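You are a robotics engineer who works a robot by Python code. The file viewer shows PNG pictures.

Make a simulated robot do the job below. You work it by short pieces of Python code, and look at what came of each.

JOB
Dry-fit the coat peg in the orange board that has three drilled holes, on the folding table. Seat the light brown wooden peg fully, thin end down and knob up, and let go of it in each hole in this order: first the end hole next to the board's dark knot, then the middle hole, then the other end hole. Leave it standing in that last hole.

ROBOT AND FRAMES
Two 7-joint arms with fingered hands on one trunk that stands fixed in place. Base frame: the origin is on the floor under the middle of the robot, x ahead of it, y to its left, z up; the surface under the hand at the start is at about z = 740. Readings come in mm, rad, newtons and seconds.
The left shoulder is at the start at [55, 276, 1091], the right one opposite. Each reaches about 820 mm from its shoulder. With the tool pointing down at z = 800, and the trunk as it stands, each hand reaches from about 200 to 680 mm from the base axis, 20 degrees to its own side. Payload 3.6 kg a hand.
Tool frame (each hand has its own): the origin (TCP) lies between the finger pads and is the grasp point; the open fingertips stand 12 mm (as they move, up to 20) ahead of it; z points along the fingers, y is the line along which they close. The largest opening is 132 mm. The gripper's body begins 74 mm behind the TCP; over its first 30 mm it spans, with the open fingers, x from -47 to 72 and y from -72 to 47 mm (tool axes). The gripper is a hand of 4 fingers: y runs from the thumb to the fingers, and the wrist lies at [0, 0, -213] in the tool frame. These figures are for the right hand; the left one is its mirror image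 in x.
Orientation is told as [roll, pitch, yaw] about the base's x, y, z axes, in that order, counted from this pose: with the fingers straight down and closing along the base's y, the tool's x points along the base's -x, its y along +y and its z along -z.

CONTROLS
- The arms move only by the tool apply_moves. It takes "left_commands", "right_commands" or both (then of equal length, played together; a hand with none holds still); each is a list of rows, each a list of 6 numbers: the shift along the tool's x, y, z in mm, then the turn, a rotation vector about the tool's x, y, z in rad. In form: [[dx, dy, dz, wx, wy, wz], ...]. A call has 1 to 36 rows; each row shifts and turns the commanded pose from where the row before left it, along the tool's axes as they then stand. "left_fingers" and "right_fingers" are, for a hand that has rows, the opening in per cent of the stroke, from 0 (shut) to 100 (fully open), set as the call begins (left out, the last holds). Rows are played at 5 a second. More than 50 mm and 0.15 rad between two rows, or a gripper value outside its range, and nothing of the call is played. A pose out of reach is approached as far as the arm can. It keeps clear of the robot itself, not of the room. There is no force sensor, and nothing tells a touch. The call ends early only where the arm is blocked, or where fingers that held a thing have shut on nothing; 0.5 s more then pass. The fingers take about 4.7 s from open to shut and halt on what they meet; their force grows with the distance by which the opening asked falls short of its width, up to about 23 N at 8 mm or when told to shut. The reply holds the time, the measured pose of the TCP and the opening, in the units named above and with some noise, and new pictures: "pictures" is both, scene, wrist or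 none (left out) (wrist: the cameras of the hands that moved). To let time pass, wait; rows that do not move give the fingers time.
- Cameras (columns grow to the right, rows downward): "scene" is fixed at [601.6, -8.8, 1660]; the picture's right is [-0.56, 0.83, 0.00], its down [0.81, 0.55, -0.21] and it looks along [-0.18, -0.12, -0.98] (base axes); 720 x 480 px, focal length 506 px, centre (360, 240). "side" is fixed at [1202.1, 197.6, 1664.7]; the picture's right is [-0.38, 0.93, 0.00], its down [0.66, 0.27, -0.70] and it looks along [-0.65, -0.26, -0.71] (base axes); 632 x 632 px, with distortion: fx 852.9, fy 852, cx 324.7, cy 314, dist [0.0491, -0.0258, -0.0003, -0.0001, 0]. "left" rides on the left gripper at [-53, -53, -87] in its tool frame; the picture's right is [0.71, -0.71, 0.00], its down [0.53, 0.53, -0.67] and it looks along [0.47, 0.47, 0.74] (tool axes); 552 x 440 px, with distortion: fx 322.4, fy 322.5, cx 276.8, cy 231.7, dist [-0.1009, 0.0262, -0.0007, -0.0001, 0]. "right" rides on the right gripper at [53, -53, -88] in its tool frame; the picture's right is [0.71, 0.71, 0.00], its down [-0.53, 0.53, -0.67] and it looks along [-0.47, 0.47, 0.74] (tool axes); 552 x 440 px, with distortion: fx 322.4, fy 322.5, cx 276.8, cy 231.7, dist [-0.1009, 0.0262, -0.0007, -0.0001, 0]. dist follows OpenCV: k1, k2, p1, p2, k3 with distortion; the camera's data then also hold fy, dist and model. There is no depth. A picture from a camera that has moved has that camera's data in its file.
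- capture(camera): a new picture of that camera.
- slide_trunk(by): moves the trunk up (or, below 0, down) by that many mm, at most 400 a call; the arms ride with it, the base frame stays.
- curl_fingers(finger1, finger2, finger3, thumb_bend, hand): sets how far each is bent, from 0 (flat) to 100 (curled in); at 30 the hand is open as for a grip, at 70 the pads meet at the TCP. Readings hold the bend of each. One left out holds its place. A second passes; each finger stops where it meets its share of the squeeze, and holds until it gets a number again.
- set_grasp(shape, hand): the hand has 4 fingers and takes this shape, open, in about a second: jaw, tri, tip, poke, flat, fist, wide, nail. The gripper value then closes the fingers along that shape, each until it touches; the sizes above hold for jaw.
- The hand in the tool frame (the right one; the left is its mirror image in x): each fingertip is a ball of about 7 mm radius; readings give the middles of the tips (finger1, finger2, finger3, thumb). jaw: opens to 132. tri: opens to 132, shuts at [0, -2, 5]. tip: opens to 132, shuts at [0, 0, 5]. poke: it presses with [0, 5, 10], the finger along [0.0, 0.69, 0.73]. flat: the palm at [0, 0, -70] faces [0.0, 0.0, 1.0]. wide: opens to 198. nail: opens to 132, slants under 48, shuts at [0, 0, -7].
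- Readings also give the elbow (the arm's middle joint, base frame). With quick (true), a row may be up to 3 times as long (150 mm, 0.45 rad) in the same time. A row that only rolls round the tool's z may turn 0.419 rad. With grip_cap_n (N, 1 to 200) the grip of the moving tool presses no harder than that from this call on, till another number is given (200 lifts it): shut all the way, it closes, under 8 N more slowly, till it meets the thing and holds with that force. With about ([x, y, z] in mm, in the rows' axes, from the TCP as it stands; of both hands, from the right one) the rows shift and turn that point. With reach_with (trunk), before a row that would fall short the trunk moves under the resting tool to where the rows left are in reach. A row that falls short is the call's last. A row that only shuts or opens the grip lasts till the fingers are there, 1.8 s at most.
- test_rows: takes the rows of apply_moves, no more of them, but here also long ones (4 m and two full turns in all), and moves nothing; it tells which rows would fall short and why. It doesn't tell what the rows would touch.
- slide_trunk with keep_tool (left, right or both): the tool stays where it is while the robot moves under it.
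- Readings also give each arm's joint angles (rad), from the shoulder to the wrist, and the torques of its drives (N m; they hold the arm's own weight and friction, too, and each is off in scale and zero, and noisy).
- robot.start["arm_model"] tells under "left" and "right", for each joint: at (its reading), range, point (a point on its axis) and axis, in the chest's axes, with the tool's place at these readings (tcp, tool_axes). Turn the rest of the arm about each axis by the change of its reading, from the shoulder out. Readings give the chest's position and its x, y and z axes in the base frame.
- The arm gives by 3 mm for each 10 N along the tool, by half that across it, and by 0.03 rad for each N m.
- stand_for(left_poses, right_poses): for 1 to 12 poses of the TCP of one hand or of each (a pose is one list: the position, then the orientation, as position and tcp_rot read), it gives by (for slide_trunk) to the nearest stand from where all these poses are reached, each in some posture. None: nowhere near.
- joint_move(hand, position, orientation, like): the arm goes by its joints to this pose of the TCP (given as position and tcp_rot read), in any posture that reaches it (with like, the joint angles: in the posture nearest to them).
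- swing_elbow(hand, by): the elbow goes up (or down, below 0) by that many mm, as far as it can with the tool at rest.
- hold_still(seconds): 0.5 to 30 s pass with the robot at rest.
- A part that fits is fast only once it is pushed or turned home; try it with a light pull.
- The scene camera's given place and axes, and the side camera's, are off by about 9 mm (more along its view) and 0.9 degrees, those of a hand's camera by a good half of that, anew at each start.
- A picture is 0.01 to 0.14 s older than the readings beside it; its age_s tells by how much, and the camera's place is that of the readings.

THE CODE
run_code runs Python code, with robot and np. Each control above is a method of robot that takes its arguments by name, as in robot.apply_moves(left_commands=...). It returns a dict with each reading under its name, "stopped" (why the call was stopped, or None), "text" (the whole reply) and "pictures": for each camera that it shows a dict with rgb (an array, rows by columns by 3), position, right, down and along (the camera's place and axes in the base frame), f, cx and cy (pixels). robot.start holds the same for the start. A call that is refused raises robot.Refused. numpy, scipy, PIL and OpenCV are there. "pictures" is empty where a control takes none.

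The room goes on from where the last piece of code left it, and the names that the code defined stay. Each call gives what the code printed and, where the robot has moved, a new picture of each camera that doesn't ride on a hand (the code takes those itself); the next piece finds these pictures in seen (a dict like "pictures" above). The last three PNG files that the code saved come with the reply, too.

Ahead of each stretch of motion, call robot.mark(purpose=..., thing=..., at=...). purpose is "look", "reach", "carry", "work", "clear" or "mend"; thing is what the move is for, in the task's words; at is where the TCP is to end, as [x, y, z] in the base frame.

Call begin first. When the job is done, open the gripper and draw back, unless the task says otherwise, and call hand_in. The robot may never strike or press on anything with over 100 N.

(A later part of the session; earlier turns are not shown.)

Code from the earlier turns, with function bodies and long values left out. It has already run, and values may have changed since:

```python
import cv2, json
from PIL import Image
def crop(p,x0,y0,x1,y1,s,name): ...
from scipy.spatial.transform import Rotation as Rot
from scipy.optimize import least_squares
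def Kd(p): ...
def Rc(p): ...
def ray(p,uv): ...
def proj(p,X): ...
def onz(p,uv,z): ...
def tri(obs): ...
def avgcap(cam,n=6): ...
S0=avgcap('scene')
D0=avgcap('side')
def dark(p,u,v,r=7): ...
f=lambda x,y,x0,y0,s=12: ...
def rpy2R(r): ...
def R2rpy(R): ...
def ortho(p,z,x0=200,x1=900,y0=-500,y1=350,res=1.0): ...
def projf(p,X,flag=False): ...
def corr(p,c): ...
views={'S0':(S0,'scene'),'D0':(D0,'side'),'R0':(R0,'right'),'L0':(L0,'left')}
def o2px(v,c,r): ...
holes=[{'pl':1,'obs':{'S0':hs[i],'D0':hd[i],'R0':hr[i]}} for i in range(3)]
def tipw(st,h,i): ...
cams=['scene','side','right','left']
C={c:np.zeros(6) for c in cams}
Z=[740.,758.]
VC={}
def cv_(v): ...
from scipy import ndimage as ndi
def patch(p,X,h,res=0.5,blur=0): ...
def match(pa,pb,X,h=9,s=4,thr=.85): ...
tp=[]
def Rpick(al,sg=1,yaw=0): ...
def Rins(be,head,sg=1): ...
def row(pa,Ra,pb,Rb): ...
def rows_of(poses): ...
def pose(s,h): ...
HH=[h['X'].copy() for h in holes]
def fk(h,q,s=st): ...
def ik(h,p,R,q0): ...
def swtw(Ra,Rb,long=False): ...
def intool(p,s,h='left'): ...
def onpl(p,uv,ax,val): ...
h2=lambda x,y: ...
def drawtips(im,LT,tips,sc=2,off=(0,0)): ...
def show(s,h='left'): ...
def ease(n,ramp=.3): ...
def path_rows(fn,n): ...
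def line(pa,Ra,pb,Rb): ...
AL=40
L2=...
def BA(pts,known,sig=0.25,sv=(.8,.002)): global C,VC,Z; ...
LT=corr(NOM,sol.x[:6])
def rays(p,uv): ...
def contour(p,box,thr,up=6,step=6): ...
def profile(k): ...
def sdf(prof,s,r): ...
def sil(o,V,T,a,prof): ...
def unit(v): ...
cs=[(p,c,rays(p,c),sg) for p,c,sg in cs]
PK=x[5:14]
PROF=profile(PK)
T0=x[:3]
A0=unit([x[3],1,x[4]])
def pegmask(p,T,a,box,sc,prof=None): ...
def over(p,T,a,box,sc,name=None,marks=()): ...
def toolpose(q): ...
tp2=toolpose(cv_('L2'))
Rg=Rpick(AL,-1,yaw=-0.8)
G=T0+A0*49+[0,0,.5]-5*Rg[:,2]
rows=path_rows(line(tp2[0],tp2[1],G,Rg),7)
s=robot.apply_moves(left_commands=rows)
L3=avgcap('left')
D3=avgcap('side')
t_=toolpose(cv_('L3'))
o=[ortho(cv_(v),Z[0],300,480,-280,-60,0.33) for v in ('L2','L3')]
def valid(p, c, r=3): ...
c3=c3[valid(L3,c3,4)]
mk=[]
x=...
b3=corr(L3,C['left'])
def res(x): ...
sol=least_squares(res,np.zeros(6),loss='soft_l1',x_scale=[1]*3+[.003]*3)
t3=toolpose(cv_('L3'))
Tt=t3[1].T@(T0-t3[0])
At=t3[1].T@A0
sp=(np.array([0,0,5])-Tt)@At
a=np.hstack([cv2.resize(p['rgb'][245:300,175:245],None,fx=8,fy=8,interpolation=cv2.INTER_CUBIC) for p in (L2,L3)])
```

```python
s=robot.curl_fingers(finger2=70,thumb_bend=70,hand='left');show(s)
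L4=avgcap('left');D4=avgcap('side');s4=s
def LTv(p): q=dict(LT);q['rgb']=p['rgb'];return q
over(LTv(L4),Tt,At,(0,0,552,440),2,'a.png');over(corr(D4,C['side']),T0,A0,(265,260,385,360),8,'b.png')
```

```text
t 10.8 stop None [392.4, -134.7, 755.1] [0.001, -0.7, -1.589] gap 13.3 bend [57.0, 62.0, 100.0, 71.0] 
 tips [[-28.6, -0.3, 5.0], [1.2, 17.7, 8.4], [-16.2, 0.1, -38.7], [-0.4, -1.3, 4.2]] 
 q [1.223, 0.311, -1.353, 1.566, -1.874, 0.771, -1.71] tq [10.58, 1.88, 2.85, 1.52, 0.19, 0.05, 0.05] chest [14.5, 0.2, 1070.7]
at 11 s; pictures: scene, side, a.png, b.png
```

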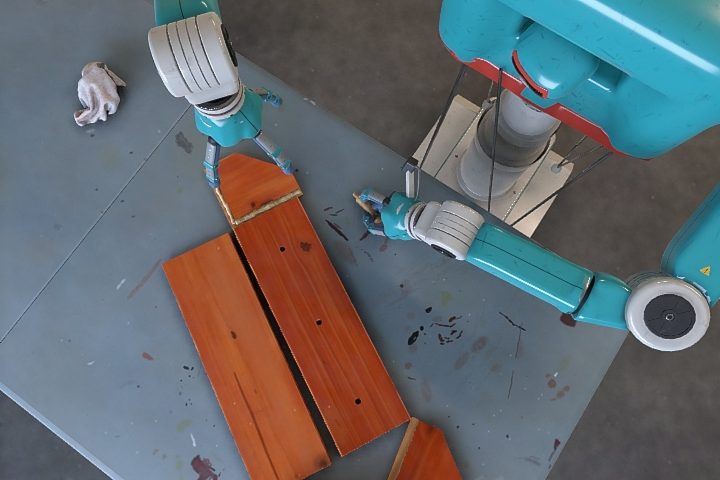

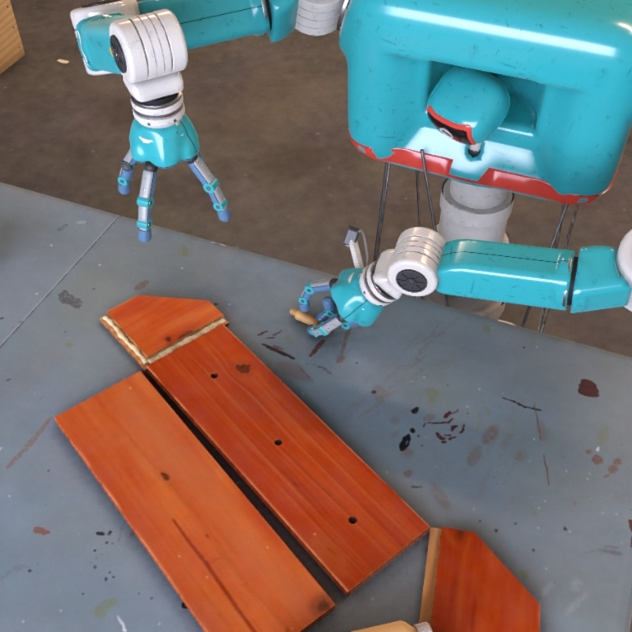

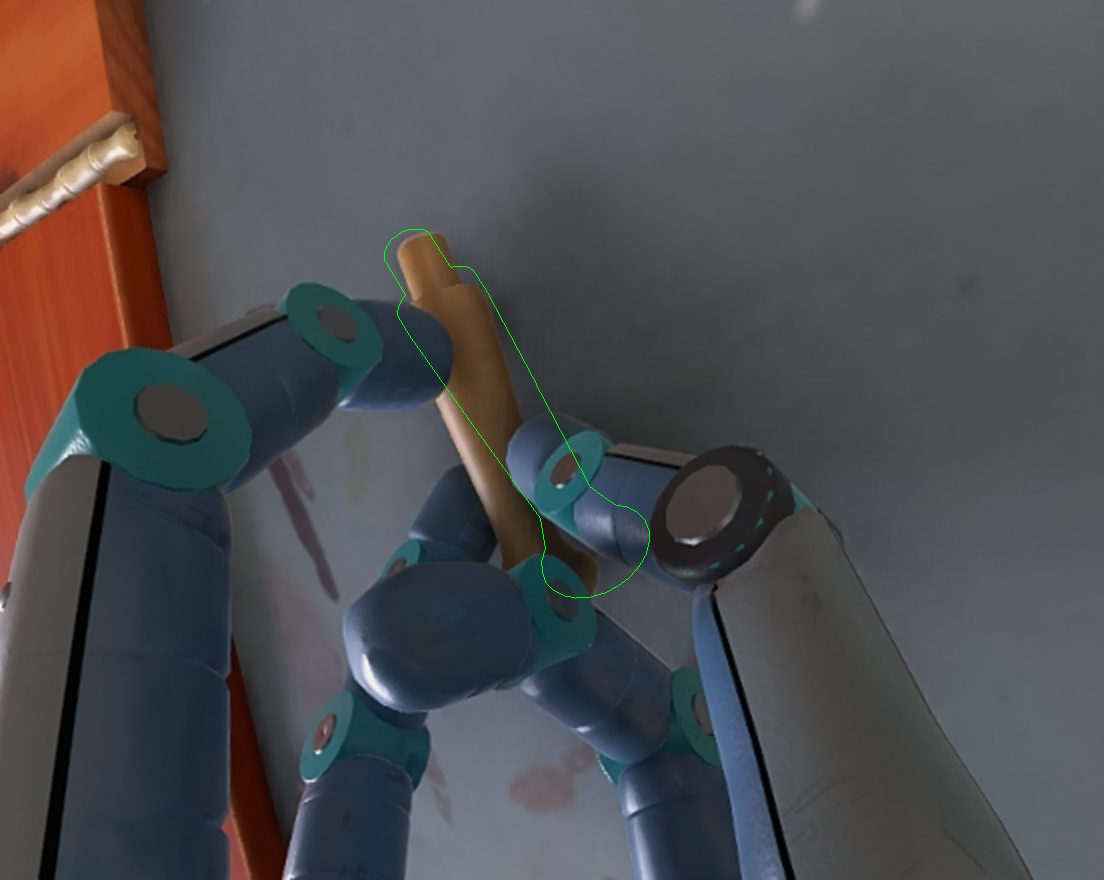

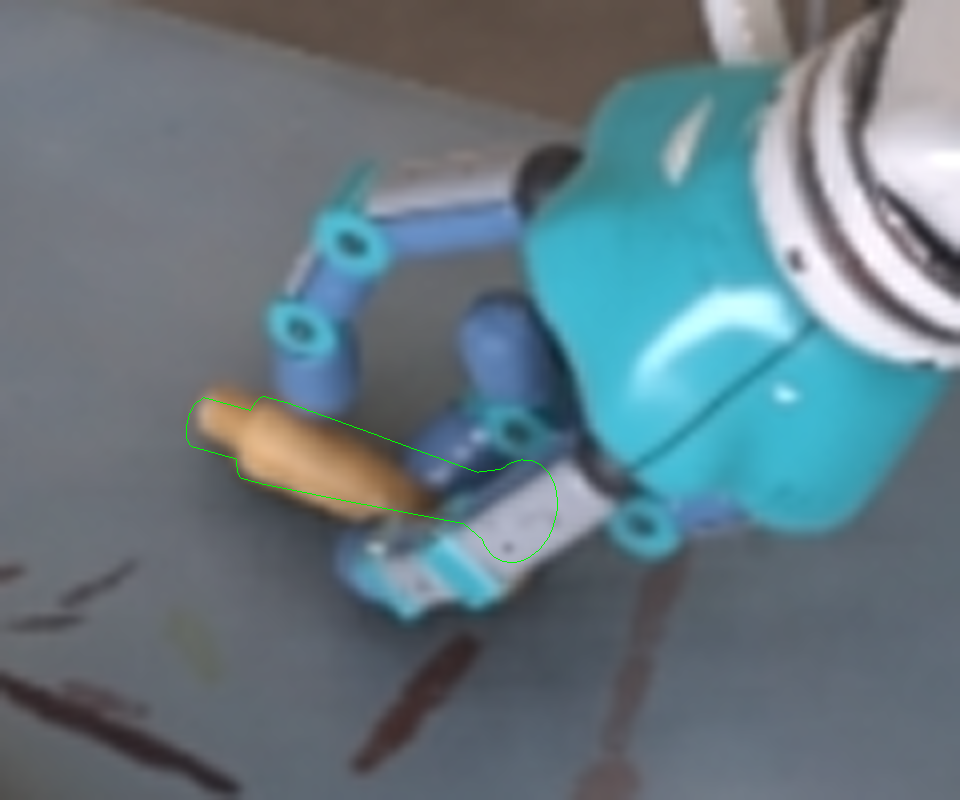

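```python
def contours(p,box,thr,up=6,step=6,minlen=60):
    x0,y0,x1,y1=box;a=p['rgb'][y0:y1,x0:x1].astype(np.float32);g=a[...,0]-a[...,2]
    g=cv2.resize(g,None,fx=up,fy=up,interpolation=cv2.INTER_CUBIC)
    cs,_=cv2.findContours((g>thr).astype(np.uint8),cv2.RETR_EXTERNAL,cv2.CHAIN_APPROX_NONE)
    c=np.vstack([c[::step,0] for c in cs if len(c)>minlen]);return (c+.5)/up-.5+[x0,y0]
c4=contours(L4,(180,105,340,310),18);c4=c4[valid(L4,c4,4)&(c4[:,1]<272)]
views['L4']=(L4,'left');VC['L4']=VC['L3']
t4=toolpose(cv_('L4'));print(t4[0],R2rpy(t4[1]))
cd4=contours(D4,(282,300,312,336),22);cd4=cd4[valid(D4,cd4,2)&(cd4[:,0]<308)]
q4=cv_('L4');d4=corr(D4,C['side'])
def res(x):
    T=x[:3];a=unit([x[3],1,x[4]])
    return np.r_[sil(q4['position'],rays(q4,c4),T,a,PROF)/.2,(sil(d4['position'],rays(d4,cd4),T,a,PROF)-.8)/.6]
sol=least_squares(res,[387,-185,748,.22,.03],loss='cauchy',x_scale=[1,1,1,.02,.02]);x=sol.x;print(x,np.median(np.abs(sol.fun)))
T4=x[:3];A4=unit([x[3],1,x[4]])
Tt=t4[1].T@(T4-t4[0]);At=t4[1].T@A4;print(Tt,At)
for tip in s4['left_fingertips']:
    sp=(np.array(tip)-Tt)@At;print(tip,'s',sp,'off',tip-(Tt+At*sp),np.linalg.norm(tip-(Tt+At*sp)),'height',(t4[0]+t4[1]@tip)[2]-Z[0])
im=over(q4,T4,A4,(160,100,360,320),5);drawtips(im,LT,s4['left_fingertips'],5,(160,100));Image.fromarray(np.clip(im*1.4,0,255).astype(np.uint8)).save('a.png');over(d4,T4,A4,(265,260,385,360),8,'b.png')
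S4=avgcap('scene');over(corr(S4,C['scene']),T4,A4,(335,175,415,245),10,'c.png');
```

```text
[ 390.847 -134.439  757.802] [ 0.001 -0.699 -1.586]
[ 388.303 -183.921  751.863    0.269   -0.005] 0.4053029162977009
[-34.09   -1.847  36.396] [ 0.746  0.246 -0.619]
[-28.6, -0.3, 5.0] s 23.917430695343178 off [-12.343  -4.339 -16.584] 21.123620648720156 height 31.369051856898295
[1.2, 17.7, 8.4] s 48.46008743236076 off [-0.842  7.621  2.015] 7.927731795742932 height 9.612079569889602
[-16.2, 0.1, -38.7] s 60.32464324785254 off [-27.088 -12.899 -37.737] 48.21003138102531 height 56.85158918795696
[-0.4, -1.3, 4.2] s 45.19234483157587 off [ -0.005 -10.575  -4.209] 11.38149214731309 height 13.84067787250467
at 11 s; pictures: a.png, b.png, c.png
```

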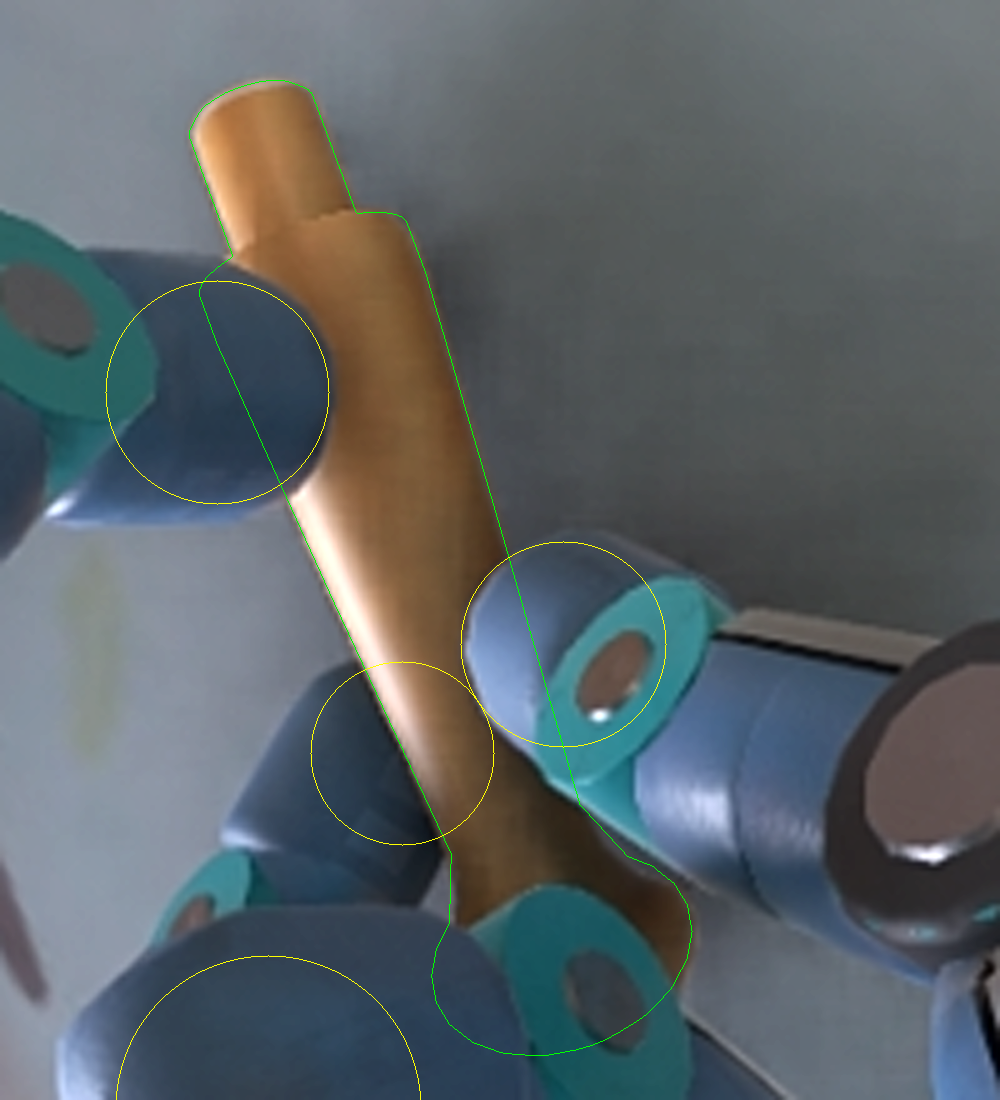

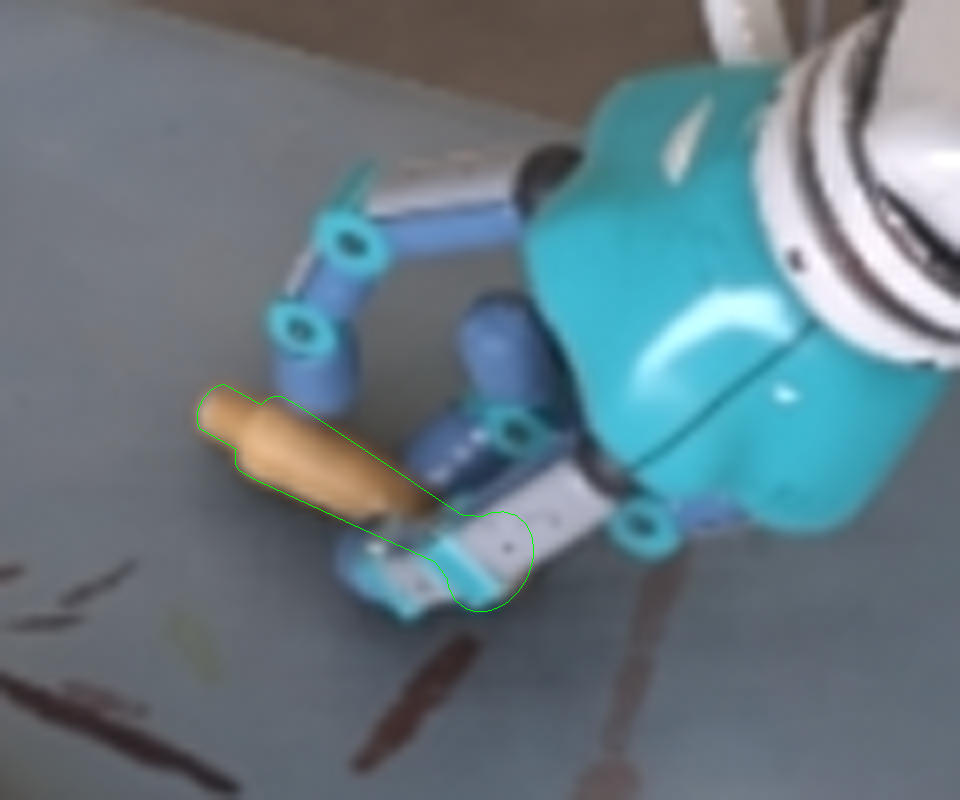

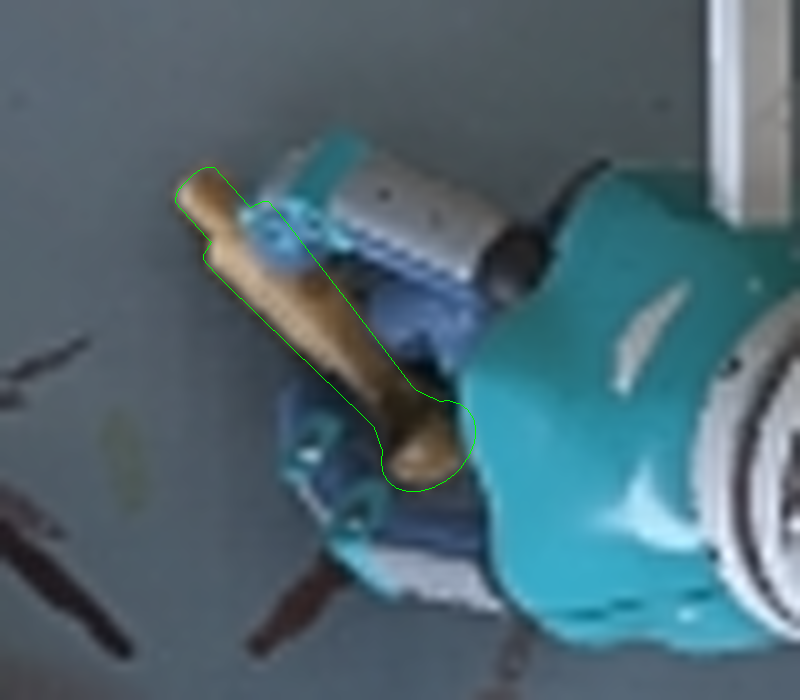

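```python
robot.mark(purpose='carry',thing='wooden peg, to the end hole next to the dark knot',at=[545,-228,795])
rows=path_rows(line(t4[0],t4[1],t4[0]+[0,0,40],t4[1]),6)
s=robot.apply_moves(left_commands=rows);show(s)
def snap():
    return {c:avgcap(c,4) for c in cams}
N5=snap();s5=s
im=over(LTv(N5['left']),Tt,At,(160,100,360,320),5);drawtips(im,LT,s['left_fingertips'],5,(160,100));Image.fromarray(np.clip(im*1.3,0,255).astype(np.uint8)).save('a.png')
crop(N5['side'],265,240,385,340,8,'b.png')
```

```text
rows 6 max mm 8.3 max rad 0.0
t 12.3 stop None [391.5, -134.9, 793.1] [-0.003, -0.697, -1.585] gap 13.4 bend [57.0, 63.0, 100.0, 69.0] 
 tips [[-28.6, -0.3, 5.0], [-0.1, 16.2, 10.5], [-16.2, 0.1, -38.7], [-0.9, -4.7, 3.4]] 
 q [1.279, 0.337, -1.312, 1.623, -1.843, 0.824, -1.667] tq [11.99, 2.14, 4.81, 2.03, 0.11, -0.33, 0.06] chest [14.9, 0.2, 1070.7]
at 12 s; pictures: scene, side, a.png, b.png
```

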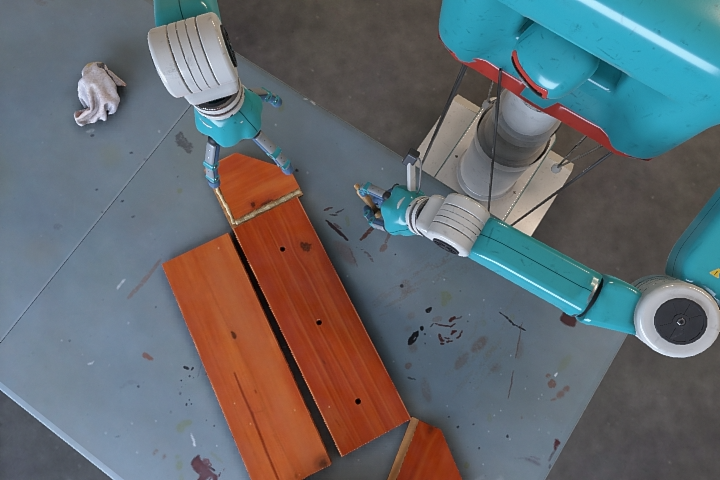

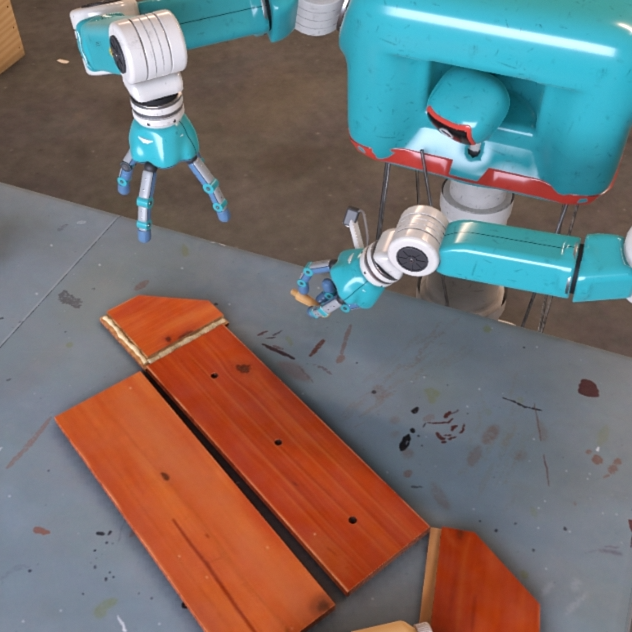

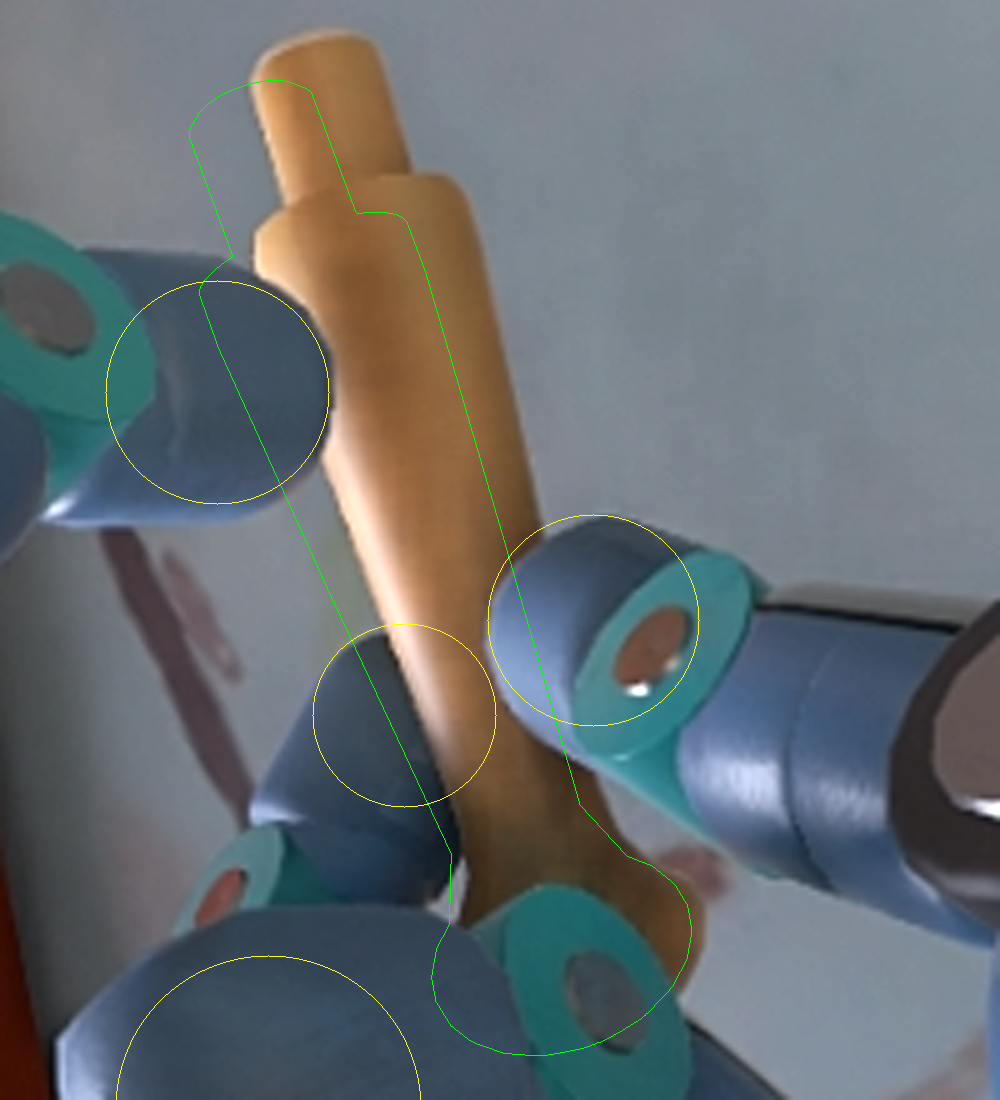

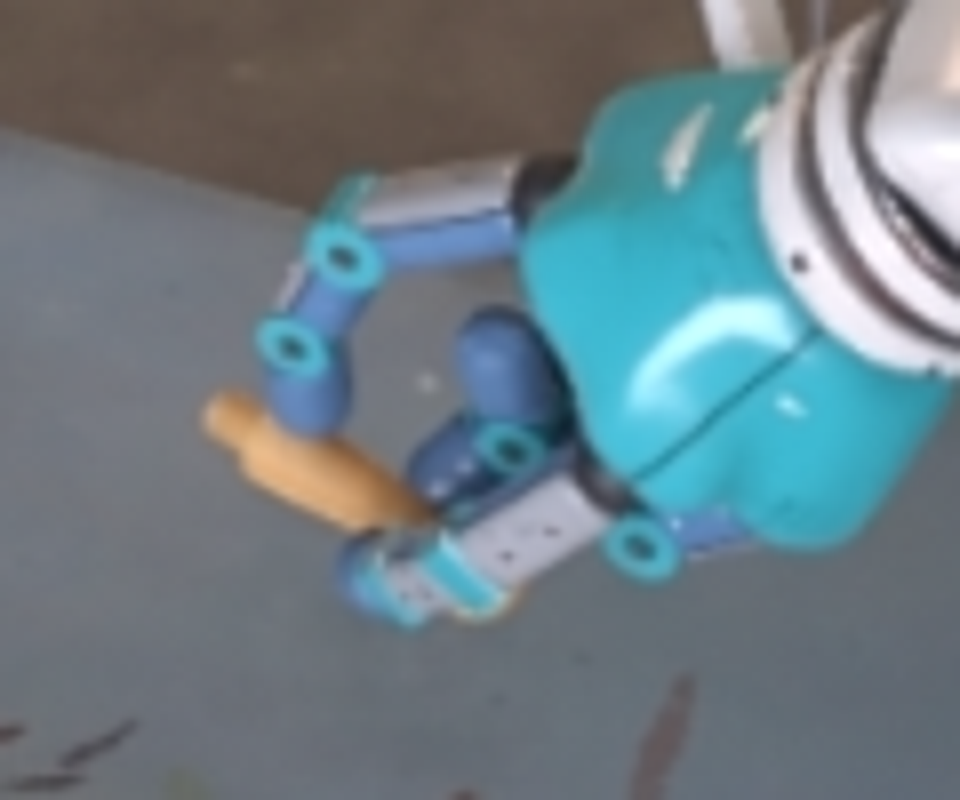

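```python
def camw(t,R,rgb=None):
    q=dict(LT);q['position']=t+R@LT['position'];M=R@Rc(LT);q['right'],q['down'],q['along']=M.T
    if rgb is not None:q['rgb']=rgb
    return q
def bbox(p,T,a,m=8):
    u=projf(p,[T,T+a*73]);r=10*p['f']/np.linalg.norm(T+a*66-p['position'])+m;H,W=p['rgb'].shape[:2]
    return (int(max(0,u[:,0].min()-r)),int(max(0,u[:,1].min()-r)),int(min(W,u[:,0].max()+r)),int(min(H,u[:,1].max()+r)))
def prior_pose(N,s):
    a,Ra=toolpose(corr(N['left'],C['left']));b,Rb=pose(s,'left')
    return (a+b)/2,Rot.from_matrix([Ra,Rb]).mean().as_matrix()
N=N5;t,R=prior_pose(N,s5)
cl=contours(N['left'],(180,95,340,310),18);cl=cl[valid(N['left'],cl,3)&(cl[:,1]<268)&(cl[:,0]>205)&~((cl[:,0]<225)&(cl[:,1]>200))]
ex=[]
for c,thr,b in(('side',22,.8),('scene',15,.55)):
    q=corr(N[c],C[c]);cc=contours(q,bbox(q,t+R@Tt,R@At,3),thr,minlen=30);cc=cc[valid(q,cc,1)];ex.append((q,rays(q,cc),b));print(len(cc))
Vl=rays(LT,cl);tips=np.array(s5['left_fingertips'])
def res(x):
    T=x[:3];a=unit([x[3],x[4],-1]);tw=t+x[5:8]
    d=[np.linalg.norm(np.cross(tips[i]-T,a)) for i in(1,3)]
    return np.concatenate([sil(LT['position'],Vl,T,a,PROF)/.3]+[(sil(q['position'],V,tw+R@T,R@a,PROF)-b)/.5 for q,V,b in ex]+[x[5:8]/.7,[(d[0]-d[1])/2]])
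sol=least_squares(res,np.r_[Tt+[2,-5,2],At[:2]/-At[2],0,0,0],loss='cauchy',x_scale=[1,1,1,.02,.02,1,1,1]);x=sol.x
Tt=x[:3];At=unit([x[3],x[4],-1]);print(Tt,At,x[5:],np.median(np.abs(sol.fun)))
def tipinfo(s):
    for tip in s['left_fingertips']:
        sp=(np.array(tip)-Tt)@At;print(tip,'s',round(sp,1),'off',tip-(Tt+At*sp),np.linalg.norm(tip-(Tt+At*sp)).round(1))
tipinfo(s5);t5=(t+x[5:8],R)
over(LTv(N['left']),Tt,At,(160,90,360,320),4,'a.png')
for (q,_,_),n in zip(ex,'bc'): over(q,t5[0]+R@Tt,R@At,bbox(q,t5[0]+R@Tt,R@At,10),10,n+'.png')
```

```text
64
83
[-33.096  -7.96   36.608] [ 0.708  0.308 -0.635] [-1.531  0.672 -0.652] 0.5001298647193901
[-28.6, -0.3, 5.0] s 25.6 off [-13.649  -0.238 -15.333] 20.5
[-0.1, 16.2, 10.5] s 47.4 off [-0.569  9.549  3.999] 10.4
[-16.2, 0.1, -38.7] s 62.3 off [-27.212 -11.14  -35.744] 46.3
[-0.9, -4.7, 3.4] s 44.9 off [  0.4   -10.58   -4.688] 11.6
at 12 s; pictures: a.png, b.png, c.png
```

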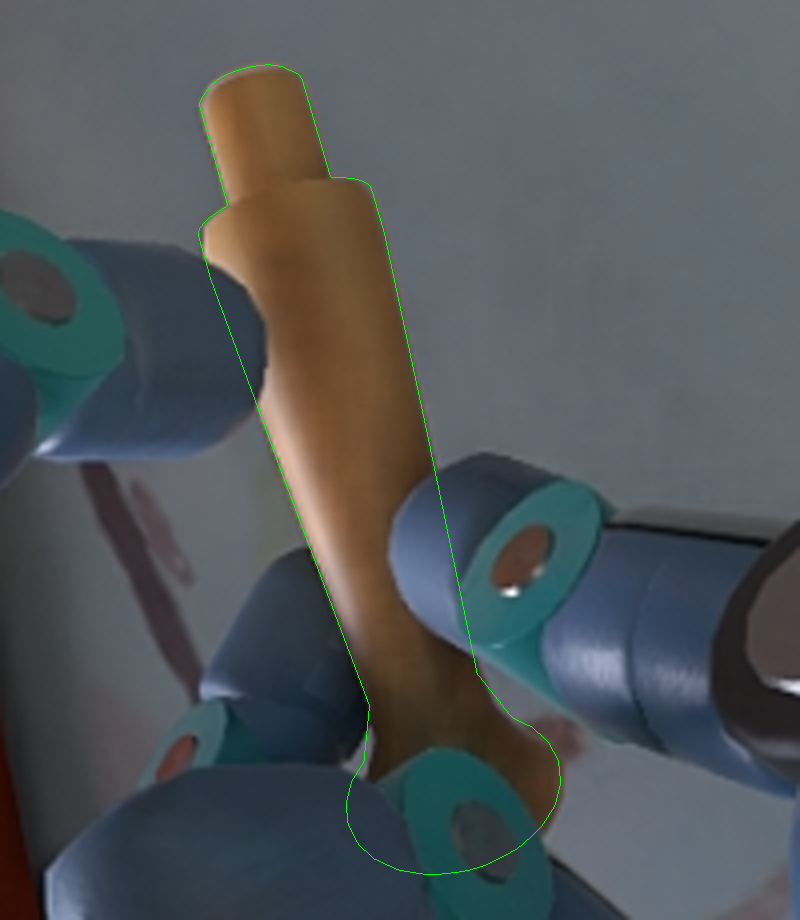

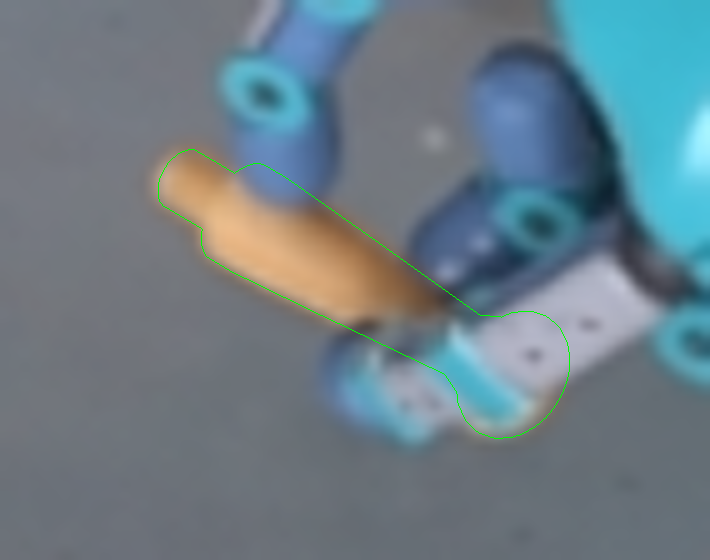

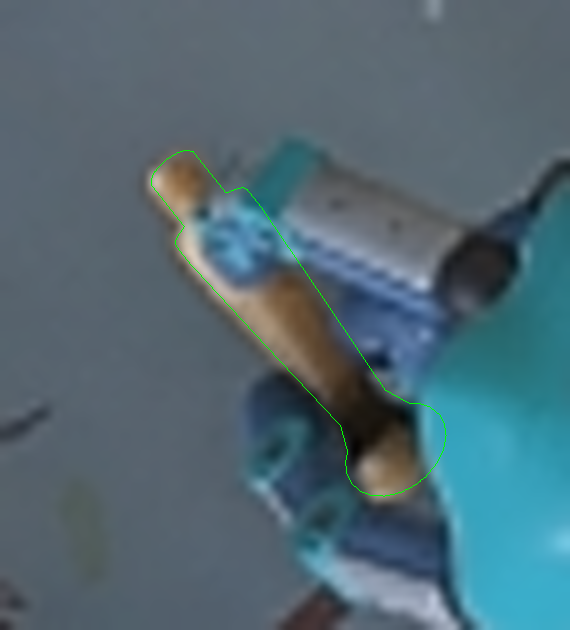

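```python
for X in [np.array([519.,-199,753.5])]:
    for z in (750,753.5,757):
        X[2]=z;ob=[(cv_('R0'),projf(cv_('R0'),X)[0])]
        for v in('S0','D0'):
            m=match(cv_('R0'),cv_(v),X,h=14,s=7)
            if m is not None: ob.append((cv_(v),m))
        print(tri(ob))
def Rup(At,head):
    zt=np.array([0,0,1.]);ht=unit(zt-(zt@At)*At);Bt=np.stack([ht,np.cross(At,ht),At],1)
    h=np.array([np.cos(np.radians(head)),np.sin(np.radians(head)),0]);up=np.array([0,0,1.])
    return np.stack([h,np.cross(up,h),up],1)@Bt.T
for head in (-50,-55,-60):
    Ri=Rup(At,head);pb=HH[0]+[0,0,14]-Ri@Tt
    fr,tw=swtw(t5[1],Ri)
    if tw>0: fr,tw=swtw(t5[1],Ri,True)
    fn=lambda u:(t5[0]+(pb-t5[0])*u+np.array([0,0,22*np.sin(np.pi*u)]),fr(u))
    rows=path_rows(fn,34)
    print(head,np.degrees(tw),pb,robot.test_rows(left_commands=rows+[row(pb,Ri,pb-[0,0,30],Ri)])['text'].split('\n')[0])
for u in np.linspace(0,1,9):
    p,R=fn(u);print(p.round(),'tip',(p+R@Tt).round(),'cam',(p+R@[-68,-68,-80]).round(),'f1',(p+R@[-50,0,-10]).round(),'wrist',(p+R@[0,0,-213]).round())
```

```text
(array([ 517.538, -201.195,  754.056]), [0.04, 0.06, 0.03])
(array([ 518.774, -199.297,  754.035]), [0.03, 0.05, 0.03])
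(array([ 520.02 , -197.361,  754.027]), [0.04, 0.06, 0.02])
rows 34 max mm 7.3 max rad 0.154
-50 -233.0231083294992 [ 546.675 -221.808  816.298] every row is in reach
rows 34 max mm 7.3 max rad 0.151
-55 -229.28589885258137 [ 547.472 -221.846  816.298] every row is in reach
rows 34 max mm 7.4 max rad 0.149
-60 -225.59861190362832 [ 548.263 -221.954  816.298] every row is in reach
[ 390. -135.  793.] tip [ 381. -184.  786.] cam [ 322. -135.  898.] f1 [ 390. -167.  832.] wrist [392.   2. 956.]
[ 410. -146.  804.] tip [ 420. -195.  798.] cam [ 378. -164.  924.] f1 [ 433. -172.  841.] wrist [401.  -7. 965.]
[ 430. -157.  814.] tip [ 456. -198.  805.] cam [ 440. -174.  938.] f1 [ 470. -169.  843.] wrist [410. -16. 973.]
[ 449. -168.  822.] tip [ 486. -197.  806.] cam [ 498. -164.  937.] f1 [ 497. -160.  838.] wrist [419. -26. 978.]
[ 469. -178.  826.] tip [ 509. -195.  802.] cam [ 541. -141.  922.] f1 [ 513. -152.  827.] wrist [428. -36. 979.]
[ 489. -189.  828.] tip [ 524. -195.  793.] cam [ 563. -114.  895.] f1 [ 518. -150.  814.] wrist [437. -46. 977.]
[ 509. -200.  826.] tip [ 533. -200.  783.] cam [563. -93. 860.] f1 [ 516. -157.  801.] wrist [447. -57. 971.]
[ 528. -211.  822.] tip [ 540. -212.  773.] cam [546. -87. 826.] f1 [ 512. -174.  791.] wrist [456. -68. 962.]
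[ 548. -222.  816.] tip [ 547. -231.  767.] cam [ 519. -102.  798.] f1 [ 513. -200.  787.] wrist [466. -79. 952.]
at 12 s; pictures: scene, side
```

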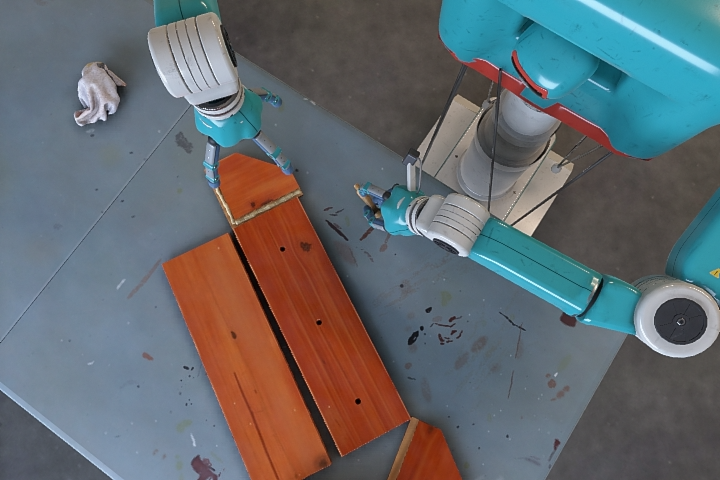

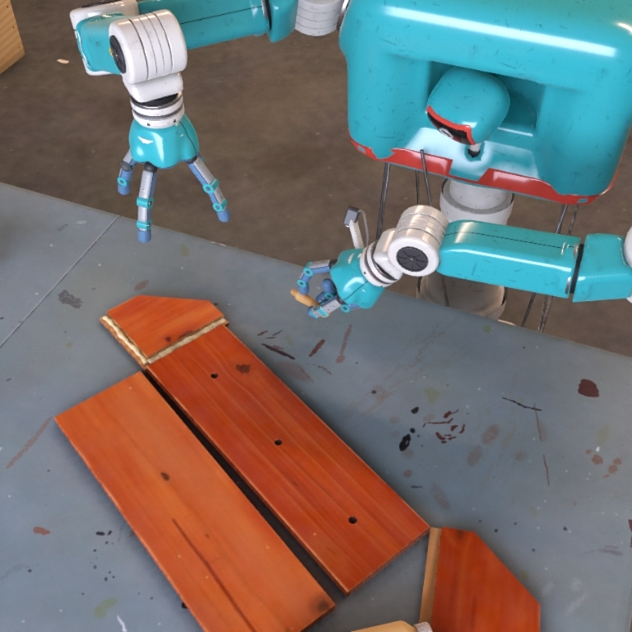

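```python
Ri=Rup(At,-57);pb=np.r_[HH[0][:2],754+12]-Ri@Tt
fr,tw=swtw(t5[1],Ri)
if tw>0: fr,tw=swtw(t5[1],Ri,True)
fn=lambda u:(t5[0]+(pb-t5[0])*u+np.array([0,0,18*np.sin(np.pi*u)]),fr(u))
rows=path_rows(fn,35)
robot.mark(purpose='carry',thing='wooden peg, to the end hole next to the dark knot',at=(pb-[0,0,24]).tolist())
s=robot.apply_moves(left_commands=rows);show(s);print(pb,R2rpy(Ri))
N6=snap();s6=s
def look(N,t,R):
    over(LTv(N['left']),Tt,At,(100,30,400,330),3,'a.png')
    ims=[]
    for c,h,sc in(('right',45,7),('side',45,7)):
        q=cw(N,c);u=projf(q,t+R@(Tt+At*30))[0].round().astype(int)
        ims.append(over(q,t+R@Tt,R@At,(u[0]-h,u[1]-h,u[0]+h,u[1]+h),sc))
    Image.fromarray(np.hstack(ims)).save('b.png')
def cw(N,c):
    if c=='right':
        q=cv_('R0');q['rgb']=N[c]['rgb'];return q
    return corr(N[c],C[c])
t,R=prior_pose(N6,s6);print(t,R2rpy(R));look(N6,t,R)
```

```text
rows 35 max mm 7.0 max rad 0.146
t 19.9 stop None [547.6, -219.5, 815.0] [0.455, 0.784, 2.753] gap 13.4 bend [57.0, 63.0, 100.0, 69.0] 
 tips [[-28.6, -0.3, 5.0], [-0.1, 16.2, 10.5], [-16.2, 0.1, -38.7], [-0.9, -4.7, 3.4]] 
 q [1.164, -0.136, -0.817, 0.969, -2.473, 0.827, 2.094] tq [12.49, -0.06, 2.84, 5.68, 0.08, -0.39, -0.03] chest [14.8, 0.1, 1070.6]
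[ 547.789 -221.881  815.144] [0.452 0.787 2.748]
[ 546.898 -220.55   815.368] [0.454 0.784 2.751]
at 20 s; pictures: scene, side, a.png, b.png
```

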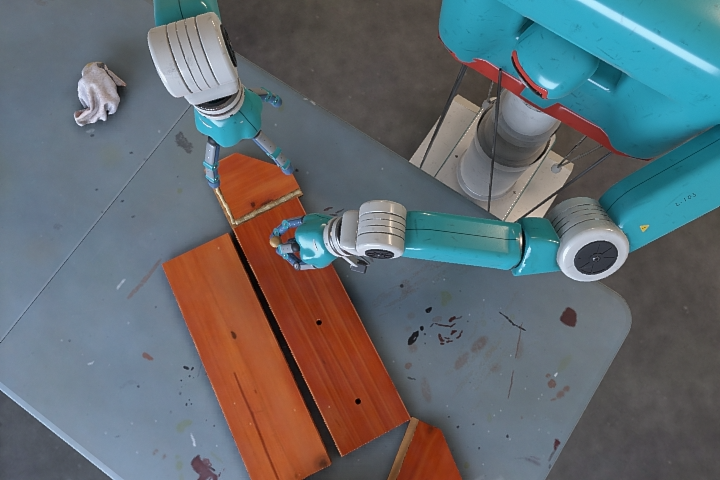

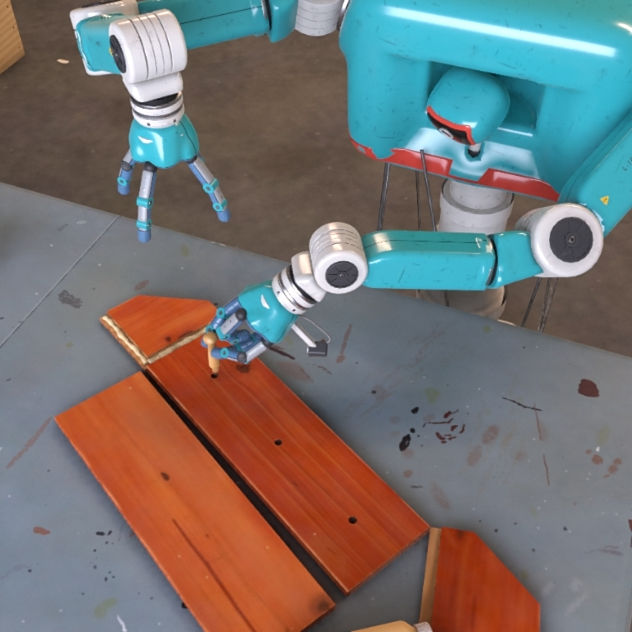

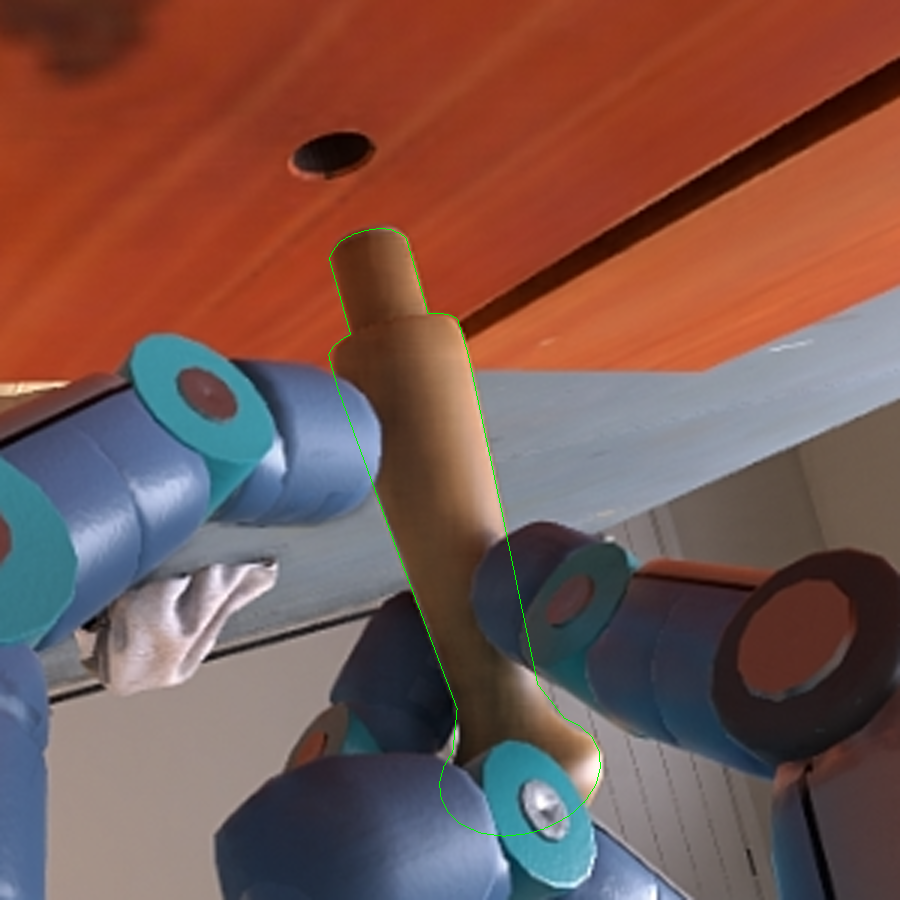

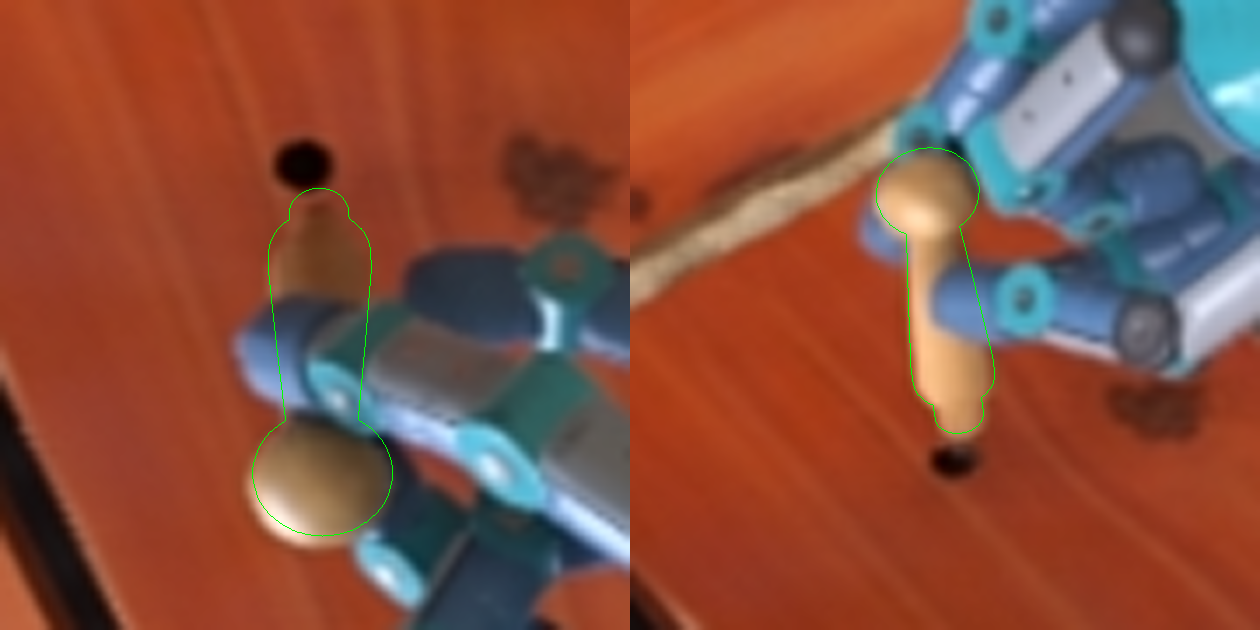

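```python
ZB=754.05
HW=[np.r_[h['X'][:2],ZB] for h in holes]
def fingmask(p):
    a=p['rgb'].astype(int);return ((a[...,2]-a[...,0])>0.27*a[...,2])&(a[...,2]-a[...,0]>12)
def samp(img,uv):
    uv=np.asarray(uv,np.float32);return cv2.remap(img,uv[...,0],uv[...,1],cv2.INTER_CUBIC)
def edges(p,T,a,rng=3.,dil=2,step=1.5,sc=8,minc=25):
    box=bbox(p,T,a);c,_=cv2.findContours(pegmask(p,T,a,box,sc),cv2.RETR_EXTERNAL,cv2.CHAIN_APPROX_NONE)
    c=max(c,key=len)[:,0].astype(float);c=ndi.gaussian_filter1d(c,sc*.6,axis=0,mode='wrap')
    tg=np.roll(c,-2,0)-np.roll(c,2,0);n=np.c_[tg[:,1],-tg[:,0]];n/=np.linalg.norm(n,axis=1)[:,None]
    if np.mean(((c-c.mean(0))*n).sum(1))<0:n=-n
    k=int(step*sc);c=((c+.5)/sc-.5+box[:2])[::k];n=n[::k]
    d=np.arange(-rng,rng+.01,.25);U=c[:,None]+d[None,:,None]*n[:,None]
    I=samp(p['rgb'].astype(np.float32),U);fm=ndi.binary_dilation(fingmask(p),iterations=dil) if dil else fingmask(p)
    out=[]
    for i in range(len(c)):
        ii=np.round(U[i]).astype(int)
        ci=I[i,:3].mean(0);co=I[i,-3:].mean(0)
        if fm[ii[:,1],ii[:,0]].any() or np.linalg.norm(ci-co)<minc: continue
        if not(ci[0]>ci[1]>ci[2] and ci[1]/ci[0]>.48): continue
        g=np.linalg.norm(ndi.gaussian_filter1d(I[i],2,axis=0,order=1,mode='nearest'),axis=1);j=g.argmax()
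        if j<2 or j>len(d)-3: continue
        w=np.clip(g-.6*g[j],0,None)*(np.abs(d-d[j])<1.3);out.append(c[i]+n[i]*(w@d)/w.sum())
    return np.array(out).reshape(-1,2)
def cw(N,c):
    if c!='right': return corr(N[c],C[c])
    b=cv_('R0');q=dict(b);q['rgb']=N[c]['rgb'];ob=[]
    for X in [p['X'] for p in tp if 'R0' in p['obs']]+[np.array([519.,-199,754])]:
        m=match(b,q,X,h=10,s=3,thr=.95)
        if m is not None: ob.append((X,m))
    sol=least_squares(lambda x:np.r_[(projf(corr(q,x),[o[0] for o in ob])-[o[1] for o in ob]).ravel()/.1,x/np.array([.5]*3+[.002]*3)],np.zeros(6),loss='cauchy',x_scale=[1]*3+[.002]*3)
    return corr(q,sol.x)
def holerim(p,Hc,Rw,rad=5.3,rng=3):
    # dark bore outline in the hand camera
    u=projf(p,Hc)[0].round().astype(int);x0,y0=u-[24,18];up=8
    g=cv2.resize(p['rgb'][y0:y0+37,x0:x0+49,0].astype(np.float32),None,fx=up,fy=up,interpolation=cv2.INTER_CUBIC)
    thr=(np.median(g)+np.percentile(g,5))/2
    cs,_=cv2.findContours((g<thr).astype(np.uint8),cv2.RETR_EXTERNAL,cv2.CHAIN_APPROX_NONE);c=max(cs,key=len)[::8,0]
    return (c+.5)/up-.5+[x0,y0]
def measure(N,s,H,Tt,At,hole=True,wT=1.5,verbose=True,rngl=3):
    t0,Rr=prior_pose(N,s);qs=[cw(N,c) for c in('right','side','scene')];Lv=LTv(N['left'])
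    x=np.r_[Tt,At[:2]/-At[2],np.zeros(6),0,0,0,0,5.2];xp=x.copy()
    if hole: hc=holerim(camw(t0,Rr,N['left']['rgb']),H,Rr);Vh=rays(LT,hc)
    for it in range(3):
        T=x[:3];a=unit([x[3],x[4],-1]);t=t0+x[5:8];R=Rot.from_rotvec(x[8:11]).as_matrix()@Rr
        E=[edges(Lv,T,a,rngl if it==0 else 3,2,2.5)]+[edges(q,t+R@T,R@a,2.5,0,1) for q in qs]
        V=[rays(q,e) if len(e) else None for q,e in zip([Lv]+qs,E)]
        def res(x):
            T=x[:3];a=unit([x[3],x[4],-1]);t=t0+x[5:8];R=Rot.from_rotvec(x[8:11]).as_matrix()@Rr
            r=[(sil(LT['position'],V[0],T,a,PROF)-x[11])/.2]
            for q,v,b,sg in zip(qs,V[1:],x[12:15],(.4,.4,.6)):
                if v is not None:r.append((sil(q['position'],v,t+R@T,R@a,PROF)-b)/sg)
            if hole:
                o=t+R@LT['position'];v=Vh@R.T;X=o+v*((ZB-.3-o[2])/v[:,2])[:,None];r.append((np.linalg.norm(X[:,:2]-H[:2],axis=1)-x[15])/.6)
            r=np.concatenate(r);r=np.sign(r)*np.sqrt(np.log1p(r*r))
            return np.r_[r,(x[:3]-xp[:3])/wT,x[5:8]/1.2,x[8:11]/.003,x[11]/.05,x[12:15]/.2,(x[15]-5.2)/.5]
        x=least_squares(res,x,x_scale=[1,1,1,.02,.02,1,1,1,.005,.005,.005,.3,.3,.3,.3,1],max_nfev=15).x
    T=x[:3];a=unit([x[3],x[4],-1]);t=t0+x[5:8];R=Rot.from_rotvec(x[8:11]).as_matrix()@Rr
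    print('n',[len(e) for e in E],'Tt',T,'At',a,'dpose',x[5:11],'bias',x[11:])
    print('tip - hole',t+R@T-H,'axis',R@a)
    def dots(im,e,box,sc,col=(255,255,0)):
        for u in (e+.5-box[:2])*sc-.5: cv2.circle(im,(int(round(u[0])),int(round(u[1]))),1,col,-1)
    ring=[H+5.5*np.array([np.cos(w),np.sin(w),0]) for w in np.linspace(0,6.28,24)]
    box=(140,50,340,310);im=over(camw(t,R,N['left']['rgb']),t+R@T,R@a,box,4,marks=ring);dots(im,E[0],box,4)
    if hole:dots(im,hc,box,4,(255,255,255))
    Image.fromarray(im).save('a.png');ims=[]
    for q,e in zip(qs,E[1:]):
        u=projf(q,t+R@(T+a*30))[0].round().astype(int);box=(u[0]-25,u[1]-38,u[0]+25,u[1]+38)
        im=over(q,t+R@T,R@a,box,10,marks=ring);dots(im,e,box,10);ims.append(im)
    Image.fromarray(np.hstack(ims)).save('b.png')
    return T,a,t,R
Tt6,At6,t6,R6=measure(N6,s6,HW[0],Tt,At)
crop(N6['left'],185,60,255,130,12,'c.png')
```

```text
n [99, 56, 64, 18] Tt [-33.345  -8.763  35.177] At [ 0.712  0.316 -0.627] dpose [ 1.668 -0.1    0.4    0.002 -0.001 -0.   ] bias [-0.067 -0.083 -0.212  0.189  4.838]
tip - hole [ 0.189  3.228 13.049] axis [ 0.003 -0.014  1.   ]
at 20 s; pictures: a.png, b.png, c.png
```

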